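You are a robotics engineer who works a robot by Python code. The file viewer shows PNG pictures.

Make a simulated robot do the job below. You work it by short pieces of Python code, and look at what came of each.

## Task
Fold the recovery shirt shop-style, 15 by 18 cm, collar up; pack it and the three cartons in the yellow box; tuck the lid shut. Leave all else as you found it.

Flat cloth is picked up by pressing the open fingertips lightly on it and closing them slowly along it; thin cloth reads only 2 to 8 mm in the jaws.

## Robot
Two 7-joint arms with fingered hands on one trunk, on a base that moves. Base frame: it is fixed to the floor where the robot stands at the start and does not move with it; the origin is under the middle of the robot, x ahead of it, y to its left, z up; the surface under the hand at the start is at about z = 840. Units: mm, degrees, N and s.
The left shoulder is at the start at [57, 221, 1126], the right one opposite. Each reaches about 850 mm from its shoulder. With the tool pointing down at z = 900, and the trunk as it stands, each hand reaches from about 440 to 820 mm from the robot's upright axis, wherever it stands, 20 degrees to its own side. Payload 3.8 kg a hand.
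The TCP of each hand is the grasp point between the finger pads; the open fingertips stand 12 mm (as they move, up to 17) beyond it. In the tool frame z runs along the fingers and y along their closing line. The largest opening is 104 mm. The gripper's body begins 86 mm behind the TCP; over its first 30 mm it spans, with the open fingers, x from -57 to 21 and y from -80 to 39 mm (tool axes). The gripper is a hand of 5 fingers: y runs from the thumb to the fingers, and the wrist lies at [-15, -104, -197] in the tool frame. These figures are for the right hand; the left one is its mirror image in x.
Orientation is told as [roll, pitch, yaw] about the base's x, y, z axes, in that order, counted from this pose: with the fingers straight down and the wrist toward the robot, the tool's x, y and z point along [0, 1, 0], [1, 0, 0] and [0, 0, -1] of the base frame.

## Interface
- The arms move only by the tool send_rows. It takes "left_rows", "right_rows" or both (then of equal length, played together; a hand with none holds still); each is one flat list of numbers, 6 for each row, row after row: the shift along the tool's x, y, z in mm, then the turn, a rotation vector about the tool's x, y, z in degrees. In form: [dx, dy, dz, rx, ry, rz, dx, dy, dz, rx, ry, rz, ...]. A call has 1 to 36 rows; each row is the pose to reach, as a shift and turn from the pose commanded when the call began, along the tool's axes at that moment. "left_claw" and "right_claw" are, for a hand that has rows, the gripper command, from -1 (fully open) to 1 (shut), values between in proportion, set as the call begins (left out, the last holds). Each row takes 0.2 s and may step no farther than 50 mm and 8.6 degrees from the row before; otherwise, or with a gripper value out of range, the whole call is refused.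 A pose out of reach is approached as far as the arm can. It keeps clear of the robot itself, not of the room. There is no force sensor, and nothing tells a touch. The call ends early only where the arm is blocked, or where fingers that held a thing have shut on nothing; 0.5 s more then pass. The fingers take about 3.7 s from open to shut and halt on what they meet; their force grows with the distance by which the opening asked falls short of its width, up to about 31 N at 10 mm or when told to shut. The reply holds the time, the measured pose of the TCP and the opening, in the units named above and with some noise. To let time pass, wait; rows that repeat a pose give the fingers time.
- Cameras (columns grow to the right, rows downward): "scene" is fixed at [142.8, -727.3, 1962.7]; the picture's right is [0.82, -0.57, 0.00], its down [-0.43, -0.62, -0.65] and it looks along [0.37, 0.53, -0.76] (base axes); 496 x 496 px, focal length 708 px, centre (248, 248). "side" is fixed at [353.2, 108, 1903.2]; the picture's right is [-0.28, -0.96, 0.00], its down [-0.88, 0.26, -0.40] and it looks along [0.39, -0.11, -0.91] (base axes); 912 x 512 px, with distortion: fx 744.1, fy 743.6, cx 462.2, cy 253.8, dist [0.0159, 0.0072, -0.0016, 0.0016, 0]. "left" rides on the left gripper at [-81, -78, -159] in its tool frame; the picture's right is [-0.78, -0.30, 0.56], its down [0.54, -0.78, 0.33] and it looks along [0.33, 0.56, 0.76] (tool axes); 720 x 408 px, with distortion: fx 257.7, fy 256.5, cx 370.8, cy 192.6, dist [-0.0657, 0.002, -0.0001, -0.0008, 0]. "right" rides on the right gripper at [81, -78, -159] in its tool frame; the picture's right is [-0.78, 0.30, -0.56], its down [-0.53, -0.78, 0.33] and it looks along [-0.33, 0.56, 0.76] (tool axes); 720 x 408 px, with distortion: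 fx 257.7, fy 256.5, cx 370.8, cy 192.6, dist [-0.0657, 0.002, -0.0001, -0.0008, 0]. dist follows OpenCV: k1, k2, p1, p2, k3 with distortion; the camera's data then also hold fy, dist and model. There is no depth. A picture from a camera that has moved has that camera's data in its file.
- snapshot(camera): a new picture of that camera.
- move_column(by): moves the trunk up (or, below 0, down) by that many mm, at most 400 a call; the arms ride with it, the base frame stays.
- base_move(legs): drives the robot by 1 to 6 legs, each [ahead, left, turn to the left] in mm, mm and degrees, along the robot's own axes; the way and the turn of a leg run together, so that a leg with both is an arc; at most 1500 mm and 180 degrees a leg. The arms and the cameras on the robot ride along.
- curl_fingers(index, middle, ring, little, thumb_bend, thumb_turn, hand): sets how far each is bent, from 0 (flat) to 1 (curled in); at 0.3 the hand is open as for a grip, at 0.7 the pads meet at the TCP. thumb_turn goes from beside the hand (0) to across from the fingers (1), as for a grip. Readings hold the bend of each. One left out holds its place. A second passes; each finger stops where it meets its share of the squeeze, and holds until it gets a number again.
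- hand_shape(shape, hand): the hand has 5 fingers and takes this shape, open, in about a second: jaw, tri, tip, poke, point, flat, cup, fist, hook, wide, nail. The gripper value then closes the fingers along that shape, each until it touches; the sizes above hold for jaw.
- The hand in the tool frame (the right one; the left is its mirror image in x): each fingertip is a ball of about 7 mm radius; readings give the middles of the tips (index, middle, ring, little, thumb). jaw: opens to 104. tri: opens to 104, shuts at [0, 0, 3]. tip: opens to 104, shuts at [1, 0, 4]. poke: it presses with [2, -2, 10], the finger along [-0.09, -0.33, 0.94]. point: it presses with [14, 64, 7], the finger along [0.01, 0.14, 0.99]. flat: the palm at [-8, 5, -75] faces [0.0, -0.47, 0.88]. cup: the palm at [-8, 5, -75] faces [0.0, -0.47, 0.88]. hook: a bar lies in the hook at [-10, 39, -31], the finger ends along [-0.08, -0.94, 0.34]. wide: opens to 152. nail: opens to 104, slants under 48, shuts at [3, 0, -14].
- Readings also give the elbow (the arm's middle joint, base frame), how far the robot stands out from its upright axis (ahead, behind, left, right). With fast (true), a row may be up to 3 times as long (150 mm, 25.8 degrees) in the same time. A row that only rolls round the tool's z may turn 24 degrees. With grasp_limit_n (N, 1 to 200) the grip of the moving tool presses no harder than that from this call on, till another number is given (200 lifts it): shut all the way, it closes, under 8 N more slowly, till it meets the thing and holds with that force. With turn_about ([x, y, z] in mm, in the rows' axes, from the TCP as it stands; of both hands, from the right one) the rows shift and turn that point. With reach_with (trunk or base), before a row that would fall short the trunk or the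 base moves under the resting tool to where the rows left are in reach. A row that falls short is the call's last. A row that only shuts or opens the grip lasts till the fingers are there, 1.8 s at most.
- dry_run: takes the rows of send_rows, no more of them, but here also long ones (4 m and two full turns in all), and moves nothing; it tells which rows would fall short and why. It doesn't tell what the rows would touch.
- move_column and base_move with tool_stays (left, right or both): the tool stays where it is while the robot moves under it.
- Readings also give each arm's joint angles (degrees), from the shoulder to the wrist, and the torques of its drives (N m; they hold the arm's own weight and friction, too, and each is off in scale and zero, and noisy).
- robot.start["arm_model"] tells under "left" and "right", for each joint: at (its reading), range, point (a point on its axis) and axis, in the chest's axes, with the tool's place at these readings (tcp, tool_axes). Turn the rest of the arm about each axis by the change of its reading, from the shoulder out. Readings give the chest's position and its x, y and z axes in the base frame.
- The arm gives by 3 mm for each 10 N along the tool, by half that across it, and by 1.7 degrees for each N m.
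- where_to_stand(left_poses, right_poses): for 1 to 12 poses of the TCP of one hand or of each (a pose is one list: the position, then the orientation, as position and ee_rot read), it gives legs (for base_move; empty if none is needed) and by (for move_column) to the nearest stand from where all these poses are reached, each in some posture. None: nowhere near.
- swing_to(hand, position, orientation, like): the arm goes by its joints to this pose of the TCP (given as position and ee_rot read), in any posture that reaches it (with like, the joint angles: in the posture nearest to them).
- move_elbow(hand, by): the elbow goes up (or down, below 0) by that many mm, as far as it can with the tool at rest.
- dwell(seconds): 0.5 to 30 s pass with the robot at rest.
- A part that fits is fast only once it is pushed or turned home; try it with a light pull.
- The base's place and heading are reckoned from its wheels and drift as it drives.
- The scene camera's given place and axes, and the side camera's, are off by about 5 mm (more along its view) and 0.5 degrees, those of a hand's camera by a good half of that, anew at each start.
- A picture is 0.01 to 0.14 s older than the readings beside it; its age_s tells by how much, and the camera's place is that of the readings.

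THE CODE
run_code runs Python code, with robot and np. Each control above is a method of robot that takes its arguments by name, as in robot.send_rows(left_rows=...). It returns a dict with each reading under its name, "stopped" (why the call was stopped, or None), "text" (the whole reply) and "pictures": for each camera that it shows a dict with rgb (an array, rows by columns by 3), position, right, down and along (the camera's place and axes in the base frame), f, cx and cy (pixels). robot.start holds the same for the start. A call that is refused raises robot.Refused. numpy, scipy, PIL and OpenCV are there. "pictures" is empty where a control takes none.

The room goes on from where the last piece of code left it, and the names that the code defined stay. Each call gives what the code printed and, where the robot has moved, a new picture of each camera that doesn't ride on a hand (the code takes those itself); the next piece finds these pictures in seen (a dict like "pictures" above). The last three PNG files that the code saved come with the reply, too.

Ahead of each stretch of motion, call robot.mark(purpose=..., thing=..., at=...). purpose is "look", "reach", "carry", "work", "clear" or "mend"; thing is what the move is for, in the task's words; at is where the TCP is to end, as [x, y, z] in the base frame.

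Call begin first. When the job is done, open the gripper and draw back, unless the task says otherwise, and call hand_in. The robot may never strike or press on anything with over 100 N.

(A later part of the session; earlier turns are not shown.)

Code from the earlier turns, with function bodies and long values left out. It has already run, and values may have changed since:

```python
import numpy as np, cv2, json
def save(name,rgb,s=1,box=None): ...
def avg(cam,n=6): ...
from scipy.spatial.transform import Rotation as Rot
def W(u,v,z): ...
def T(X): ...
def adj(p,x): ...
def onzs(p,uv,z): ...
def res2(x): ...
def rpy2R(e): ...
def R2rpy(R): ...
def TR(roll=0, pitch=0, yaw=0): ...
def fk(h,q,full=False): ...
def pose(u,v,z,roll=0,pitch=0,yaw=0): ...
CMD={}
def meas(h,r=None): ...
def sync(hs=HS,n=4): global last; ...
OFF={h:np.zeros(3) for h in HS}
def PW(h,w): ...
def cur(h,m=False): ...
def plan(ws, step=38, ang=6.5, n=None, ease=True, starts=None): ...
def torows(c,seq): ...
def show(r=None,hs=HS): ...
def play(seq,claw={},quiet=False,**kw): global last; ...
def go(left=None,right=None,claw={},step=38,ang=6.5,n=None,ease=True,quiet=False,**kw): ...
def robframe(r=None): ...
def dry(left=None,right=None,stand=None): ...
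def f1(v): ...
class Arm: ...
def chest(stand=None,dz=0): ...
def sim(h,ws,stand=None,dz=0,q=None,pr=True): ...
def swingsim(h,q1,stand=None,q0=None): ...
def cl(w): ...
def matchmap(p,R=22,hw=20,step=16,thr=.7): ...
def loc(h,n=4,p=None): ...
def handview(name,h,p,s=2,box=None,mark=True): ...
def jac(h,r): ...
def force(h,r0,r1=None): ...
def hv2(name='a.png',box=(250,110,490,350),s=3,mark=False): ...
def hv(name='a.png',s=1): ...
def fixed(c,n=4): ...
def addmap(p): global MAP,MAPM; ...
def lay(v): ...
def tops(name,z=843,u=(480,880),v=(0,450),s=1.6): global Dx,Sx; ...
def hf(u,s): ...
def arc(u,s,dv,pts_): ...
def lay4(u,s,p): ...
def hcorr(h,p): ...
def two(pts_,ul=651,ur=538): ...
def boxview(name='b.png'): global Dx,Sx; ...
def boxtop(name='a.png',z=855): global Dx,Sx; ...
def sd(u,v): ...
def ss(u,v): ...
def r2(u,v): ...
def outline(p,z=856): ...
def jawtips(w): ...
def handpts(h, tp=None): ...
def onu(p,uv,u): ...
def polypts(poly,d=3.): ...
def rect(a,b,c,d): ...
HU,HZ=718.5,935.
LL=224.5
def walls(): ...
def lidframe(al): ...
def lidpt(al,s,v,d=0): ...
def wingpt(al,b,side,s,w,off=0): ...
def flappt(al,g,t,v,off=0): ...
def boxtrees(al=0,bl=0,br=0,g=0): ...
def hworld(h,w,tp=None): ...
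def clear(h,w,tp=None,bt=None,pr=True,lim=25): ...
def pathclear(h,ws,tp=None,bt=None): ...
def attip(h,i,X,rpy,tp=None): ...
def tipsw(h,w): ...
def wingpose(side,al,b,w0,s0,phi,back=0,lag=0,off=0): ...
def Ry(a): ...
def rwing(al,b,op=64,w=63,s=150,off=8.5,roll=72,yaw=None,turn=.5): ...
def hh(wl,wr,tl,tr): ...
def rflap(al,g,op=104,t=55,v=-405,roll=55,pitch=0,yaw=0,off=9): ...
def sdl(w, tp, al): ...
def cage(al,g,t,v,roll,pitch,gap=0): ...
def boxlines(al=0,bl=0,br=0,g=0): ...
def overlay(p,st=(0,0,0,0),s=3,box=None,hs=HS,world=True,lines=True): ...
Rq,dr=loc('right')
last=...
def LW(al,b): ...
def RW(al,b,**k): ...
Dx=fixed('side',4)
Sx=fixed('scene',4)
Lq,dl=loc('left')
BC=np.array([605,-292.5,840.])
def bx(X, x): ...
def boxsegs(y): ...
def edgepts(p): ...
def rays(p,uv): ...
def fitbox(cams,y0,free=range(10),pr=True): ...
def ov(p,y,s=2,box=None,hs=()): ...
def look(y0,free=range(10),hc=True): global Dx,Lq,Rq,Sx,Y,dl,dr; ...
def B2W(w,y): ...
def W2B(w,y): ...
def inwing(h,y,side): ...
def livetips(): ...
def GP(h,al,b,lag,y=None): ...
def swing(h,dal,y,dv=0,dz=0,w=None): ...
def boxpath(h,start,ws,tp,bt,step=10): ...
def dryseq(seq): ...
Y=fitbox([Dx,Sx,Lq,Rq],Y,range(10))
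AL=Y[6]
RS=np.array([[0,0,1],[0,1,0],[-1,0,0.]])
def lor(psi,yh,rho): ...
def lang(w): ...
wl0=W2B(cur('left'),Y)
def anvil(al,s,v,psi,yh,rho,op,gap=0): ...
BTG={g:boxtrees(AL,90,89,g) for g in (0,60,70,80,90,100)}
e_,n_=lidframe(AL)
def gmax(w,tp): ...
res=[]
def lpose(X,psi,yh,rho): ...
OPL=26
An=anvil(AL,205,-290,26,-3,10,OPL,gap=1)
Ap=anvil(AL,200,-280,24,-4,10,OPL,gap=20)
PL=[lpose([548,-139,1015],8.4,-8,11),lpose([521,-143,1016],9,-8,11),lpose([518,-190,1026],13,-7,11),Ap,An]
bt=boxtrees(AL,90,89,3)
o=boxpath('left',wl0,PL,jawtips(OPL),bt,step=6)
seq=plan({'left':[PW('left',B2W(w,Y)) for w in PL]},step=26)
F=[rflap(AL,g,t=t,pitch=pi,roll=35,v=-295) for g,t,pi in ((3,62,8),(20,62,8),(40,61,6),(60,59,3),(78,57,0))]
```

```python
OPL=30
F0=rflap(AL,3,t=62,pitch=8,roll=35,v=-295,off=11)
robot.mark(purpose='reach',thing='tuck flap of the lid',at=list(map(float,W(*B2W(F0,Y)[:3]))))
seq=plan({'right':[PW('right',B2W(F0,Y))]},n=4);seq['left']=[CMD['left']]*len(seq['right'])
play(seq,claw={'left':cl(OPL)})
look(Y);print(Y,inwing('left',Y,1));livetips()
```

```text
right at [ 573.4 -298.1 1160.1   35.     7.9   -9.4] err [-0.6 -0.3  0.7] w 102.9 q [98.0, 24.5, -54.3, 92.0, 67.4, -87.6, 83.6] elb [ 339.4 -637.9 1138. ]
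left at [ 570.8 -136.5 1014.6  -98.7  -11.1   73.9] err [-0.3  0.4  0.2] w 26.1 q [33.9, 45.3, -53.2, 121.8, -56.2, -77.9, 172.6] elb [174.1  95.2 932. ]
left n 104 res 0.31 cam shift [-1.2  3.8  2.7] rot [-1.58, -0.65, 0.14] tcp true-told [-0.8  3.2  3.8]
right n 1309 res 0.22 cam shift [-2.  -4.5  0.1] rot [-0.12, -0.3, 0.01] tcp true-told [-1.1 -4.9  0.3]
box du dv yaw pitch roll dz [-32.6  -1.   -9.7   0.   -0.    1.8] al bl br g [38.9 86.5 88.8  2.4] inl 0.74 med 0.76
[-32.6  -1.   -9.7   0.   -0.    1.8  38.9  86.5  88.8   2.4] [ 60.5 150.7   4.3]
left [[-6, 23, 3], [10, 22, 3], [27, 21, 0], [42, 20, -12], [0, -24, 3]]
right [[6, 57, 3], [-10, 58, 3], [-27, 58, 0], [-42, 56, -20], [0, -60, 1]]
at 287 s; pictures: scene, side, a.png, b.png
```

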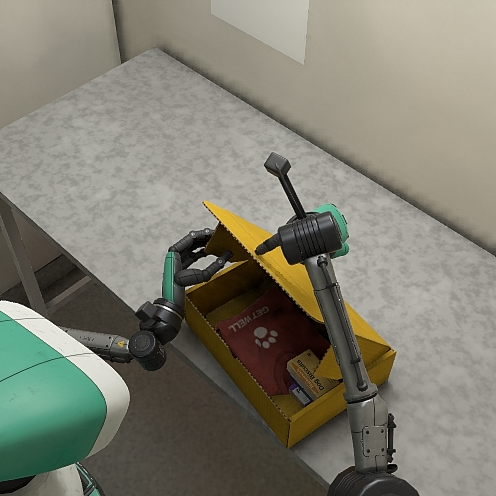

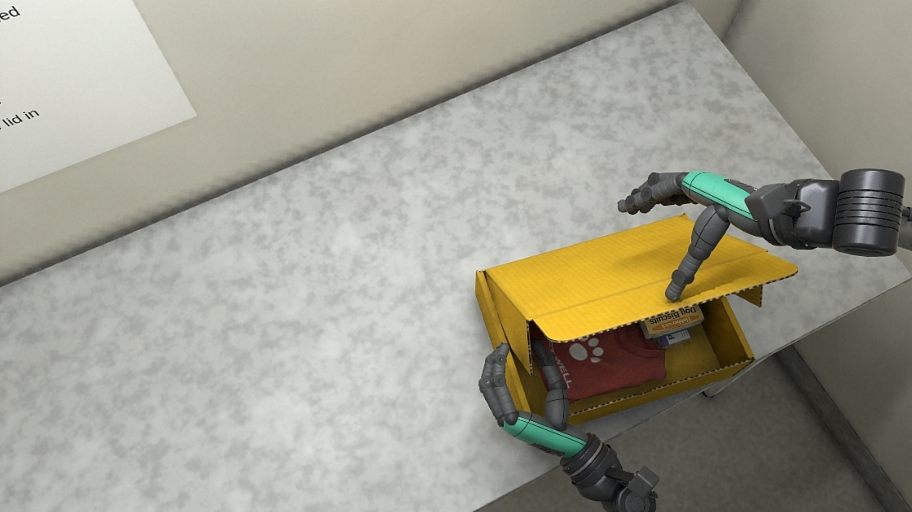

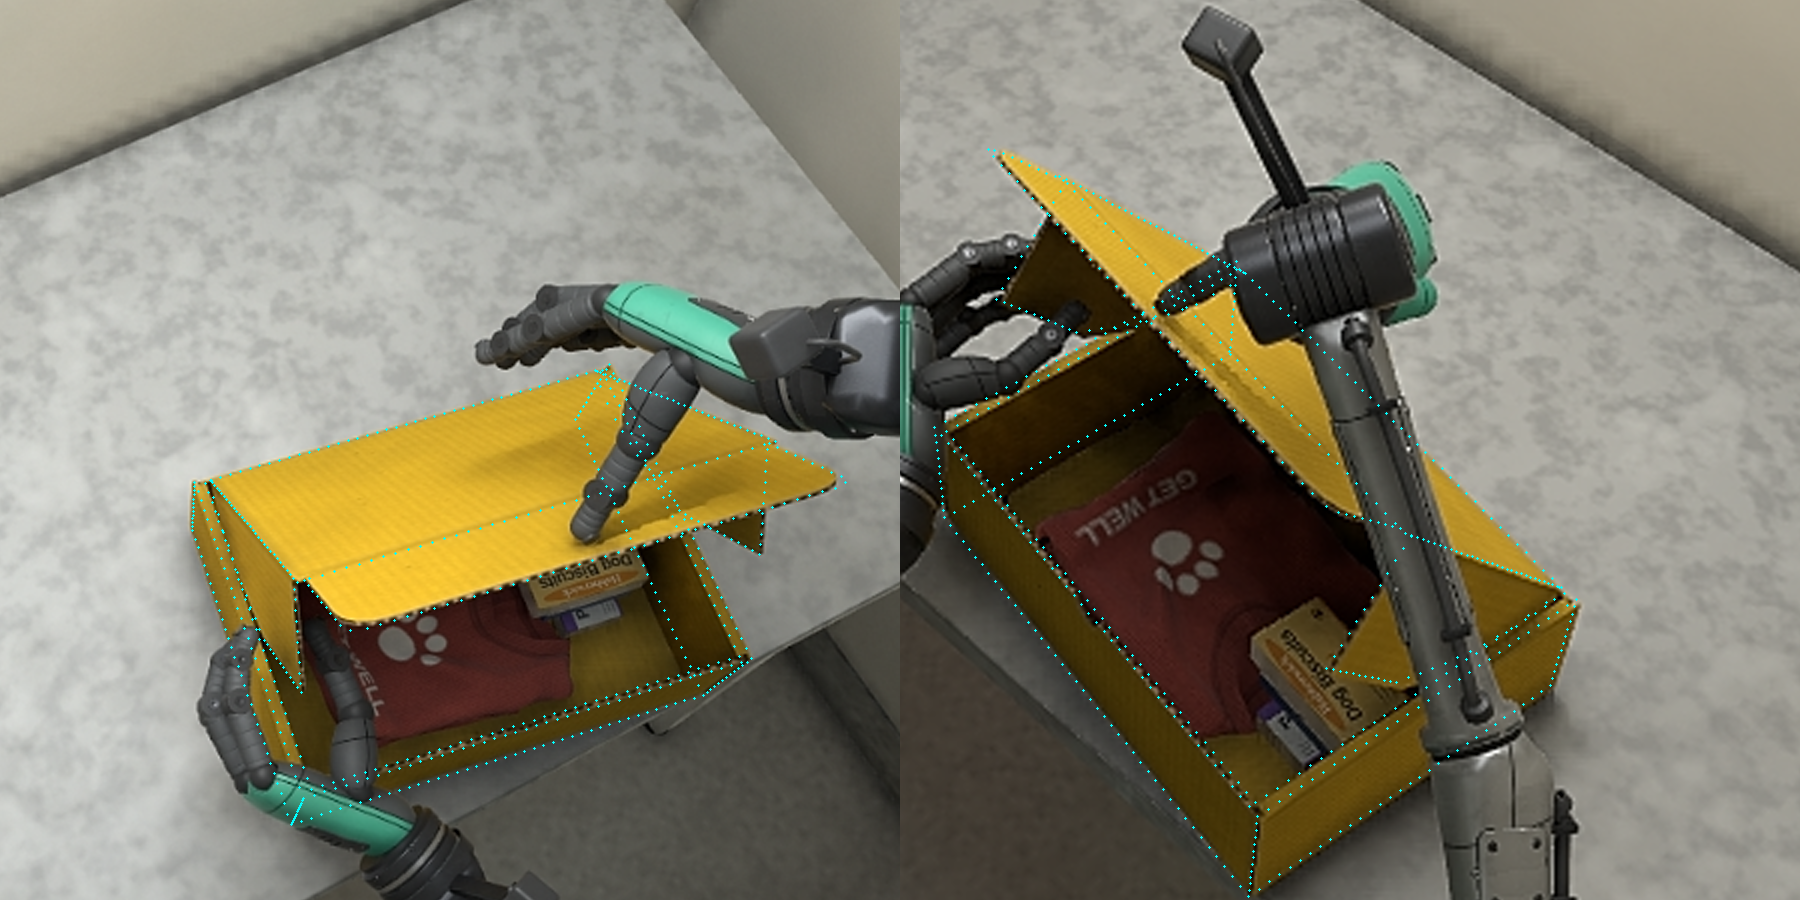

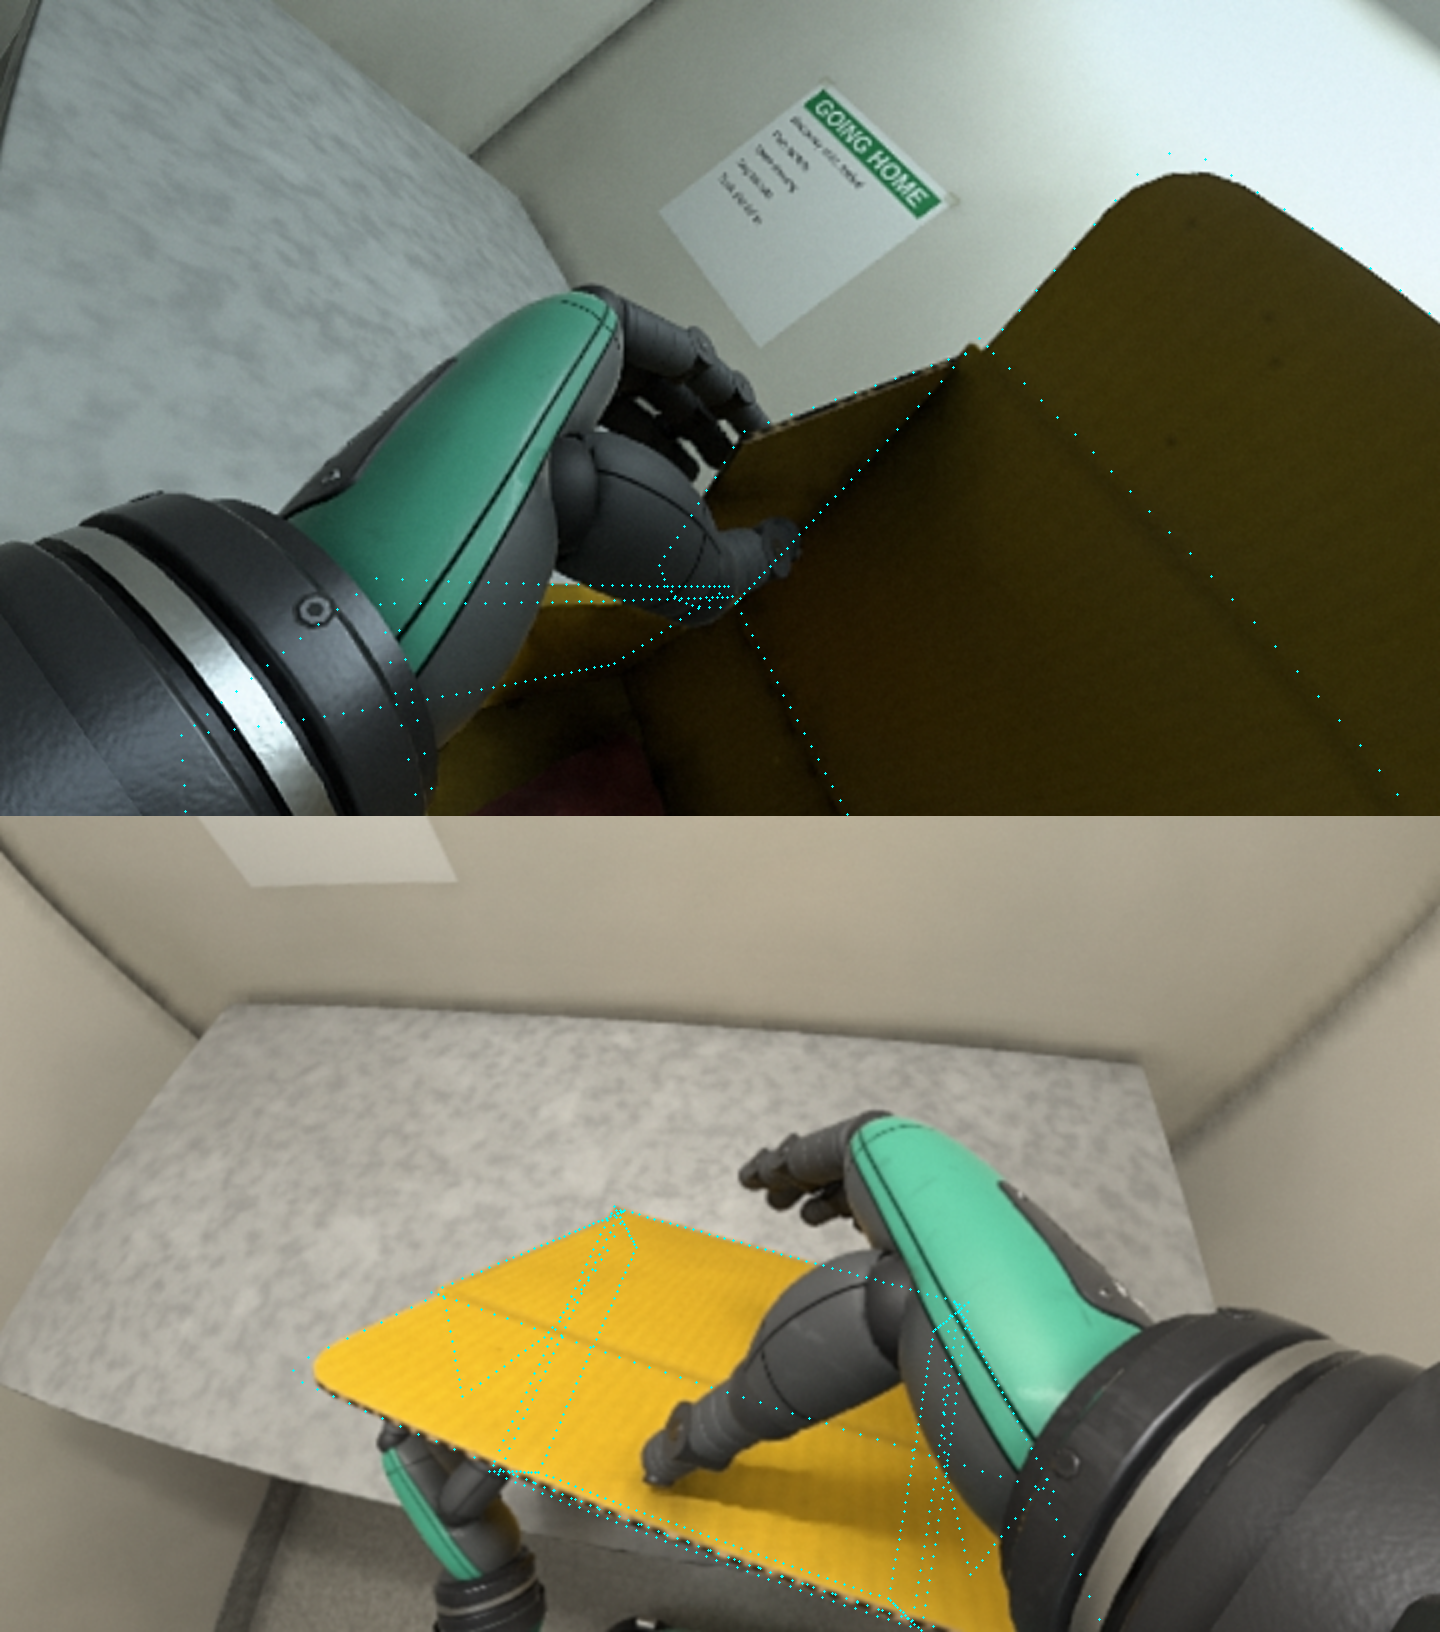

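```python
AL=Y[6];e_,n_=lidframe(AL);wl0=W2B(cur('left'),Y)
An=anvil(AL,205,-290,26,-3,10,OPL,gap=2)
Ap=anvil(AL,200,-278,24,-4,10,OPL,gap=21)
PL=[lpose([545,-140,1015],8.4,-8,11),lpose([514,-144,1015],9,-8,11),lpose([513,-190,1024],13,-7,11),Ap,An]
bt=boxtrees(AL,87,89,3)
o=boxpath('left',wl0,PL,jawtips(OPL),bt,step=6)
seq=plan({'left':[PW('left',B2W(w,Y)) for w in PL]},step=26);t=dryseq(seq);print(len(seq['left']),t)
if 'every row' in t:
    robot.mark(purpose='reach',thing='inside of the lid, under the flap crease',at=list(map(float,W(*B2W(An,Y)[:3]))))
    play(seq);look(Y);print(Y);livetips()
```

```text
left 44 {'walls': (11.8, 'palm', 0, [572, -138, 1015]), 'lid': (2.1, 'f0', 43, [582, -311, 1078]), 'wingL': (9.6, 'thumb', 0, [572, -138, 1015]), 'flap': (13.7, 'f0', 43, [582, -311, 1078])}
12 every row is in reach
left at [ 544.9 -308.  1078.1 -116.3   -9.2   81.5] err [-1.2 -0.3  0.5] w 29.0 q [41.7, 8.5, -62.7, 101.0, -83.6, -88.7, 170.4] elb [233.6 -79.6 885.9]
left n 26 res 0.32 cam shift [ 3.1  8.2 -2.6] rot [-0.95, -0.3, 0.08] tcp true-told [ 3.   8.6 -2.4]
right n 1321 res 0.23 cam shift [-2.1 -4.5 -0.1] rot [-0.13, -0.25, 0.04] tcp true-told [-1.3 -4.9  0.1]
box du dv yaw pitch roll dz [-32.5  -0.5  -9.9   2.   -0.3  -1.4] al bl br g [40.8 86.  86.9  8.7] inl 0.66 med 0.93
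[-32.5  -0.5  -9.9   2.   -0.3  -1.4  40.8  86.   86.9   8.7]
left [[-7, 23, 3], [10, 22, 3], [27, 23, 0], [42, 25, -13], [0, -23, 2]]
right [[6, 57, 3], [-10, 58, 3], [-27, 58, 0], [-42, 56, -20], [1, -61, 1]]
at 303 s; pictures: scene, side, a.png, b.png
```

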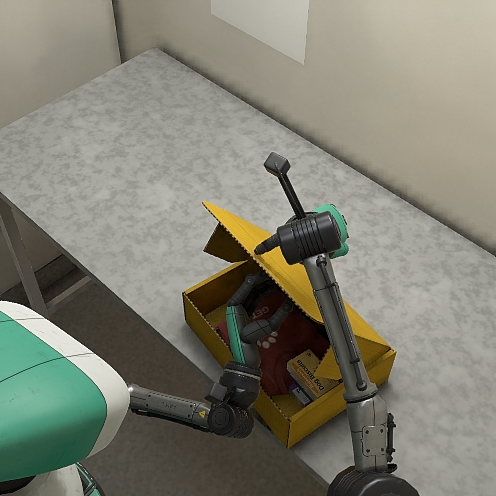

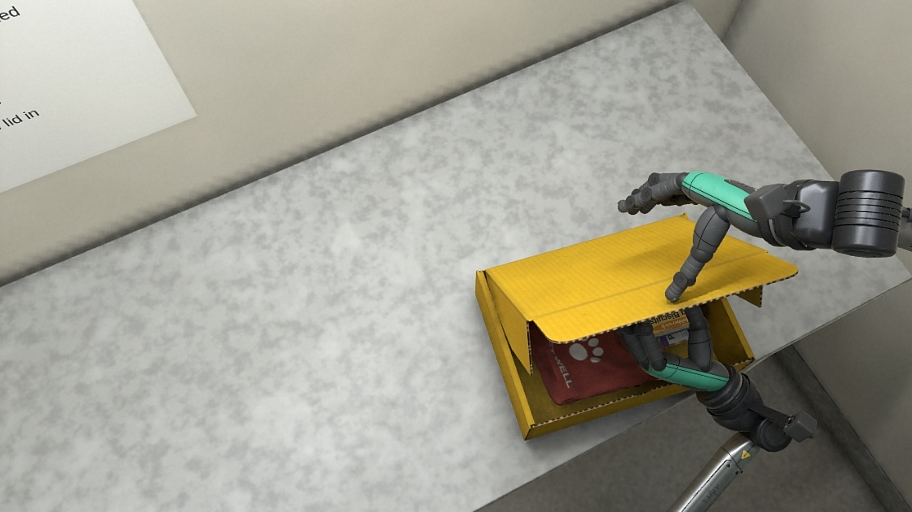

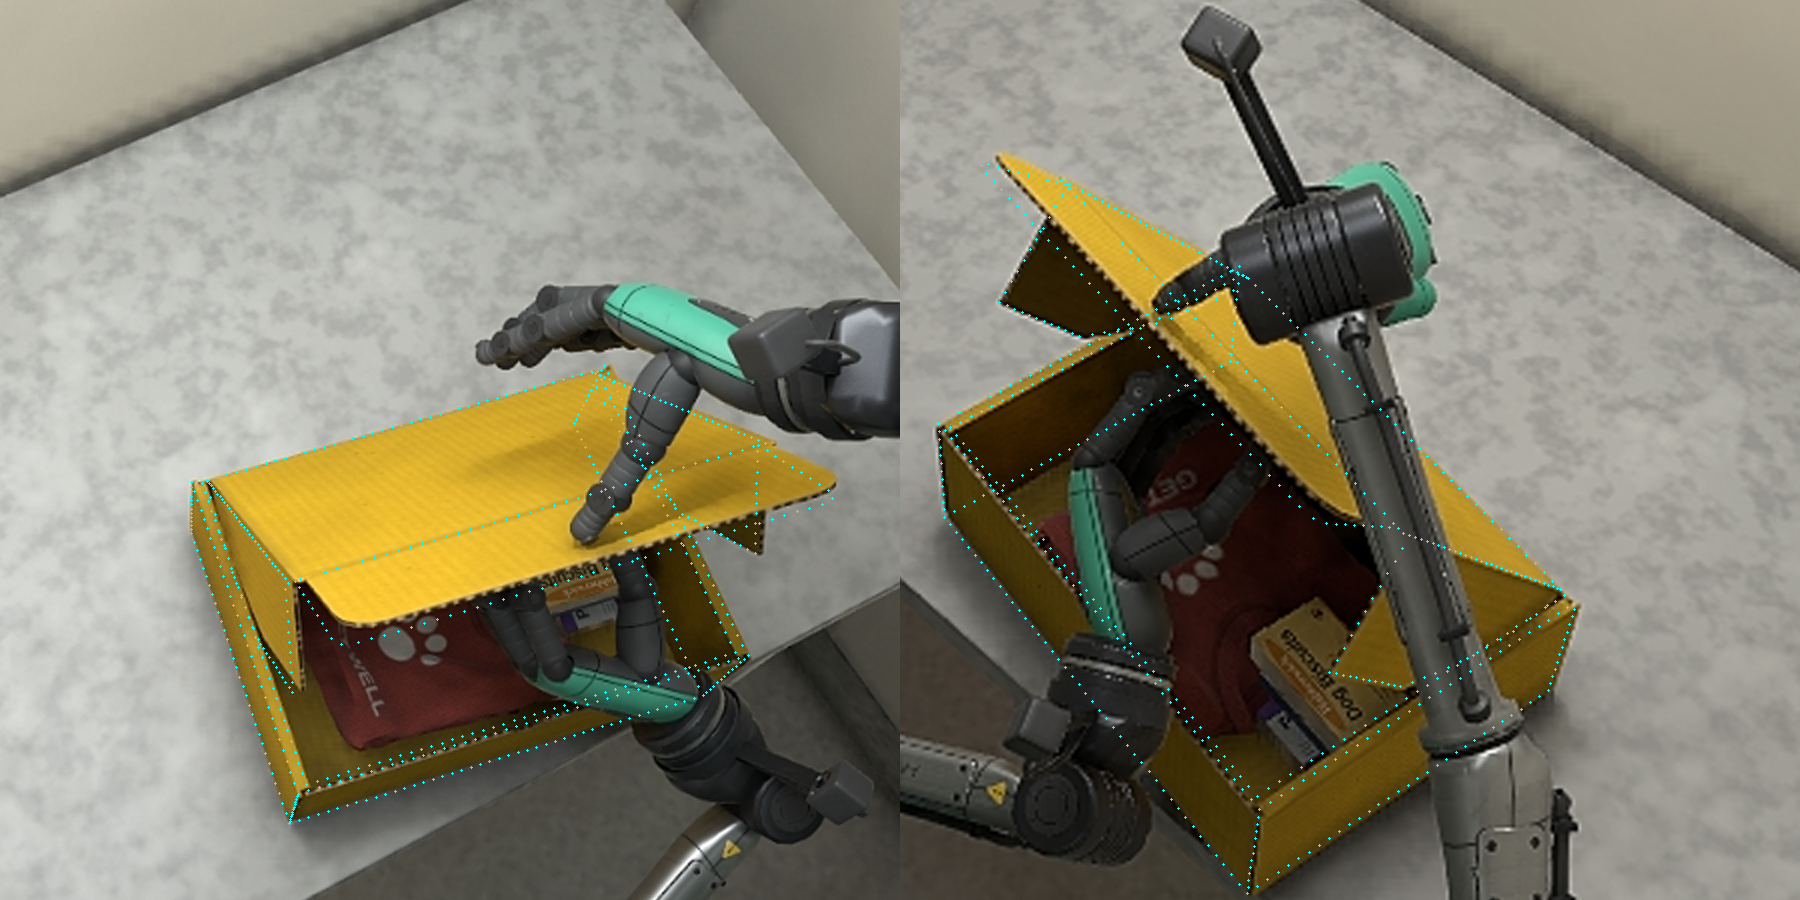

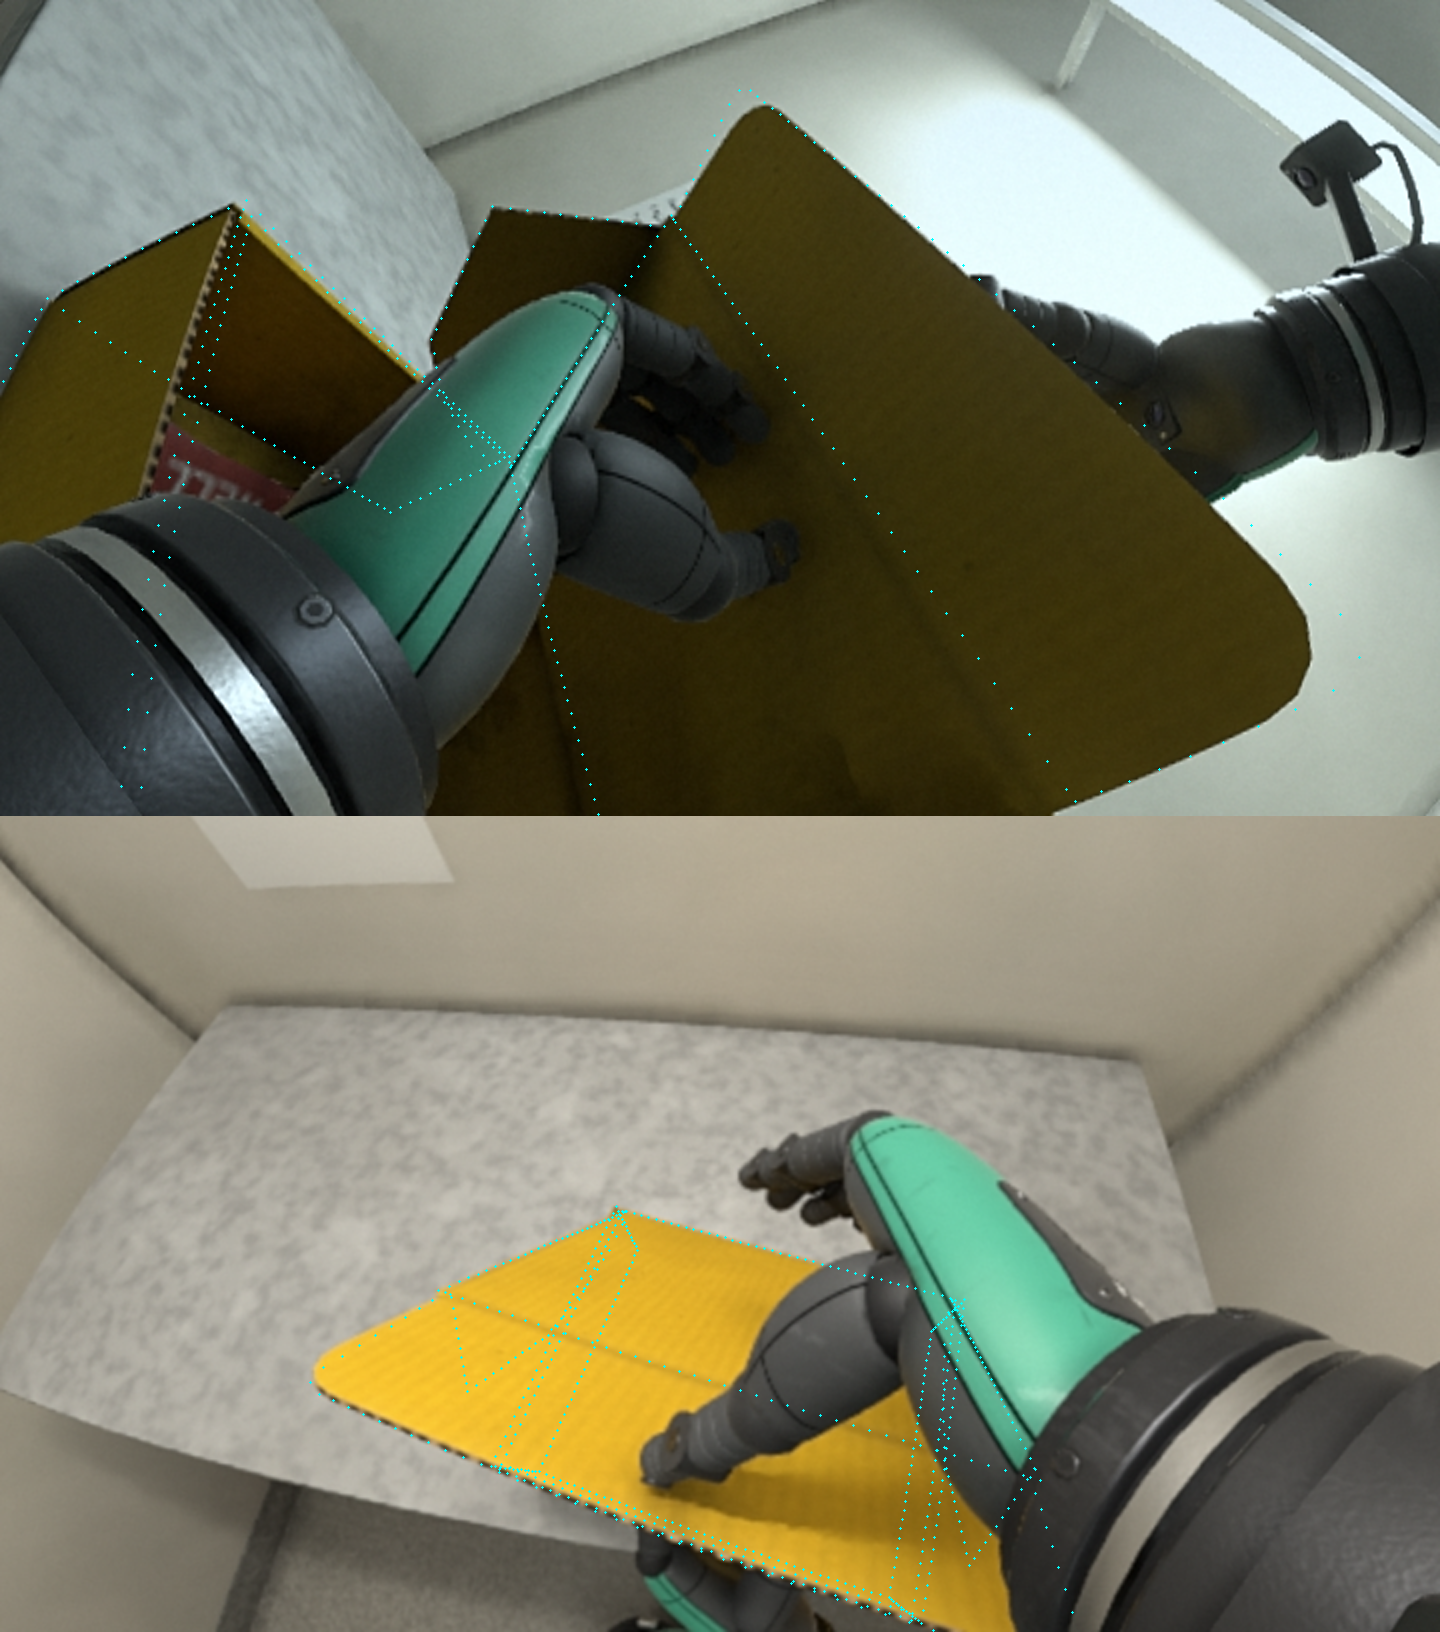

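```python
Y=fitbox([Dx,Sx,Rq],np.array([-32.6,-1,-9.7,0,0,1.8,39,87,88.8,2.5]),range(10));print(Y)
def ibx(X,x):
    R=Rot.from_euler('zyx',[x[2],x[3],x[4]],degrees=True).as_matrix()
    return (np.array(X)-BC-[x[0],x[1],x[5]])@R+BC
def camfit(h,y):
    p=avg(h,4);y2=fitbox([p],y,range(6));pm,Rm=meas(h)
    tips=np.array([ibx(T(pm+Rm@np.array(t)),y2) for t in last[h+'_fingertips']])
    return p,y2,tips
p,y2,tips=camfit('left',Y);e_,n_=lidframe(Y[6]);Z=tips-[HU,0,HZ]
print('s',np.round(Z@e_,1),'d',np.round(Z@n_,1),'v',np.round(tips[:,1]))
save('b.png',ov(p,y2,2))
pm,Rm=meas('right');th=ibx(T(pm+Rm@np.array(last['right_fingertips'][4]))+dr,Y)-[HU,0,HZ];print('thumb s,d,v',th@e_,th@n_,th[1])
```

```text
box du dv yaw pitch roll dz [-31.2  -0.9  -9.8  -0.8   0.2   0.6] al bl br g [38.3 89.1 88.6  2.5] inl 0.81 med 0.54
[-31.2  -0.9  -9.8  -0.8   0.2   0.6  38.3  89.1  88.6   2.5]
box du dv yaw pitch roll dz [-33.2  -2.9  -9.2   0.8   1.3  -3.2] al bl br g [38.3 89.1 88.6  2.5] inl 0.61 med 0.75
s [207.3 191.  174.4 162.7 195.9] d [14.8 18.6 25.1 40.  21. ] v [-286. -285. -281. -276. -330.]
thumb s,d,v 286.984942651369 -11.63027373162139 -294.8779976439337
at 306 s; pictures: b.png
```

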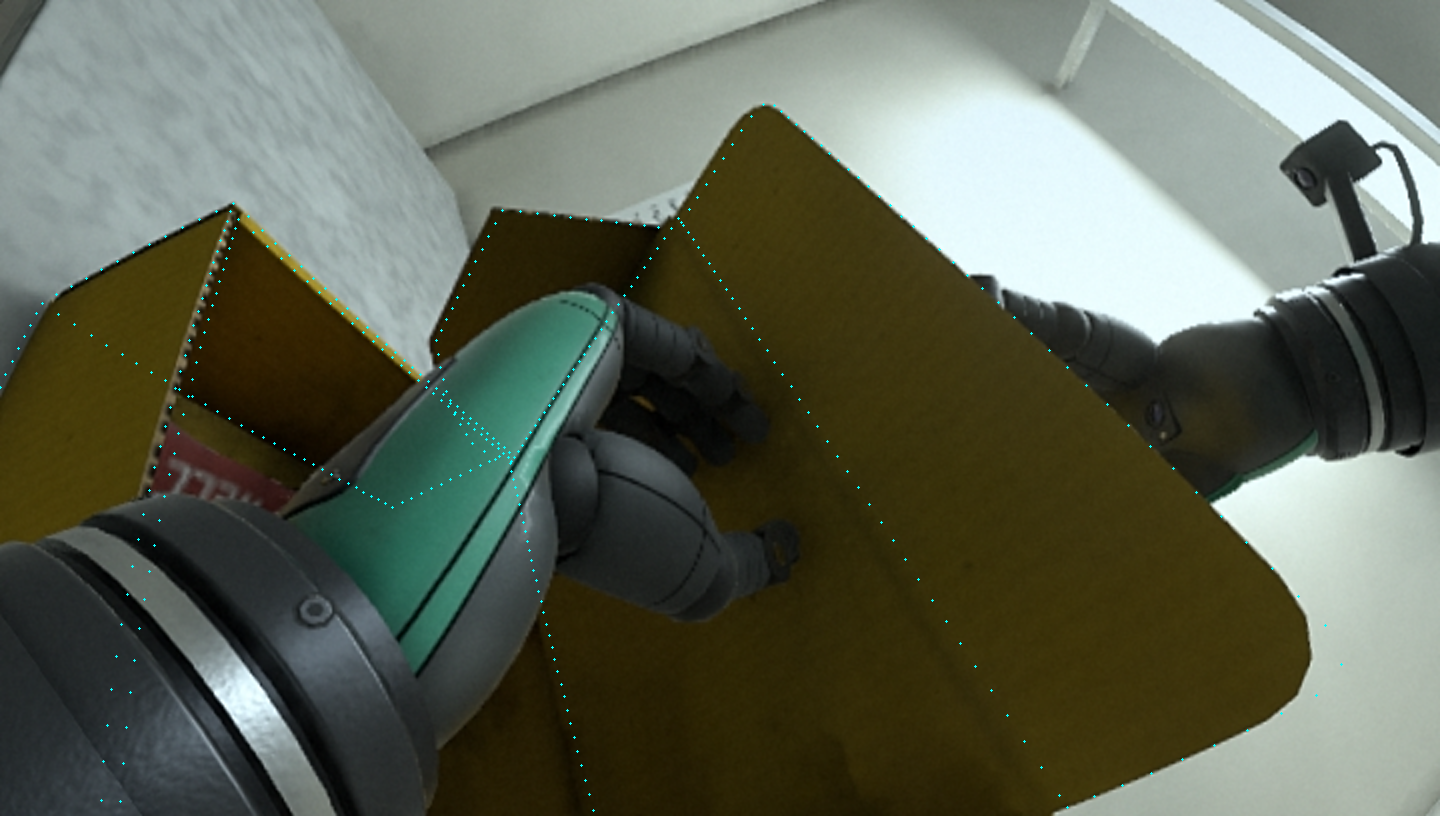

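```python
OFF['right']=-dr
Y=np.array([-32.5,-1,-9.75,0,0,1.5,39,88,88.8,2.5]);AL=40.3
F=[rflap(AL,g,t=t,pitch=pi,roll=35,v=-292,off=12) for g,t,pi in ((3,62,8),(20,62,8),(40,61,6))]
print(np.round(F))
robot.mark(purpose='work',thing='tuck flap of the lid',at=list(map(float,W(*B2W(F[-1],Y)[:3]))))
r0=last
go(right=[B2W(w,Y) for w in F],step=11)
def look2(y0,free=range(10)):
    global Dx,Sx,Rq,dr,Y
    Dx=fixed('side',4);Sx=fixed('scene',4);Rq,dr=loc('right')
    Y=fitbox([Dx,Sx]+([Rq] if dr is not None else []),y0,free)
    p=avg('left',4);y2=fitbox([p],Y,range(6))
    save('a.png',np.hstack([ov(Dx,Y,2,(380,30,830,480)),ov(Sx,Y,3,(170,150,470,450))]))
    save('b.png',np.vstack([ov(p,y2,2),ov(Rq,Y,2)]))
y0=Y.copy();y0[6]=40.3;y0[9]=36
look2(y0);show();print(force('left',r0));livetips()
```

```text
[[ 599. -294. 1154.   35.    8.    0.]
 [ 585. -294. 1141.   35.    8.    0.]
 [ 575. -294. 1125.   35.    6.    0.]]
right at [ 542.3 -289.7 1126.8   35.1    6.6  -10. ] err [-0.3 -0.1  2.3] w 95.2 q [93.6, 27.6, -55.5, 103.2, 63.8, -87.3, 90.5] elb [ 333.8 -651.9 1116. ]
right n 1337 res 0.24 cam shift [-2.  -4.3  0.4] rot [-0.12, -0.28, 0.01] tcp true-told [-1.1 -4.7  0.7]
box du dv yaw pitch roll dz [-24.3  -1.8 -10.3  -0.7   0.3   0.2] al bl br g [41.3 89.9 98.  35. ] inl 0.74 med 0.66
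box du dv yaw pitch roll dz [-19.8  -3.4  -8.3  -0.6   0.3  -0.6] al bl br g [41.3 89.9 98.  35. ] inl 0.64 med 1.09
left at [ 543.7 -306.8 1075.7 -116.2   -8.9   81.8] err [-2.4  1.  -1.9] w 28.5 q [41.4, 8.4, -62.7, 101.1, -83.7, -89.3, 170.4] elb [232.4 -79.3 885.1]
right at [ 542.3 -289.7 1126.8   35.1    6.6  -10. ] err [-0.3 -0.1  2.3] w 95.2 q [93.6, 27.6, -55.5, 103.2, 63.8, -87.3, 90.5] elb [ 333.8 -651.9 1116. ]
[-6.1  2.4 -6.3]
left [[-7, 23, 3], [10, 22, 3], [27, 23, 0], [42, 25, -13], [0, -23, 2]]
right [[7, 58, 3], [-11, 58, 4], [-28, 58, 0], [-42, 56, -19], [2, -54, 1]]
at 322 s; pictures: scene, side, a.png, b.png
```

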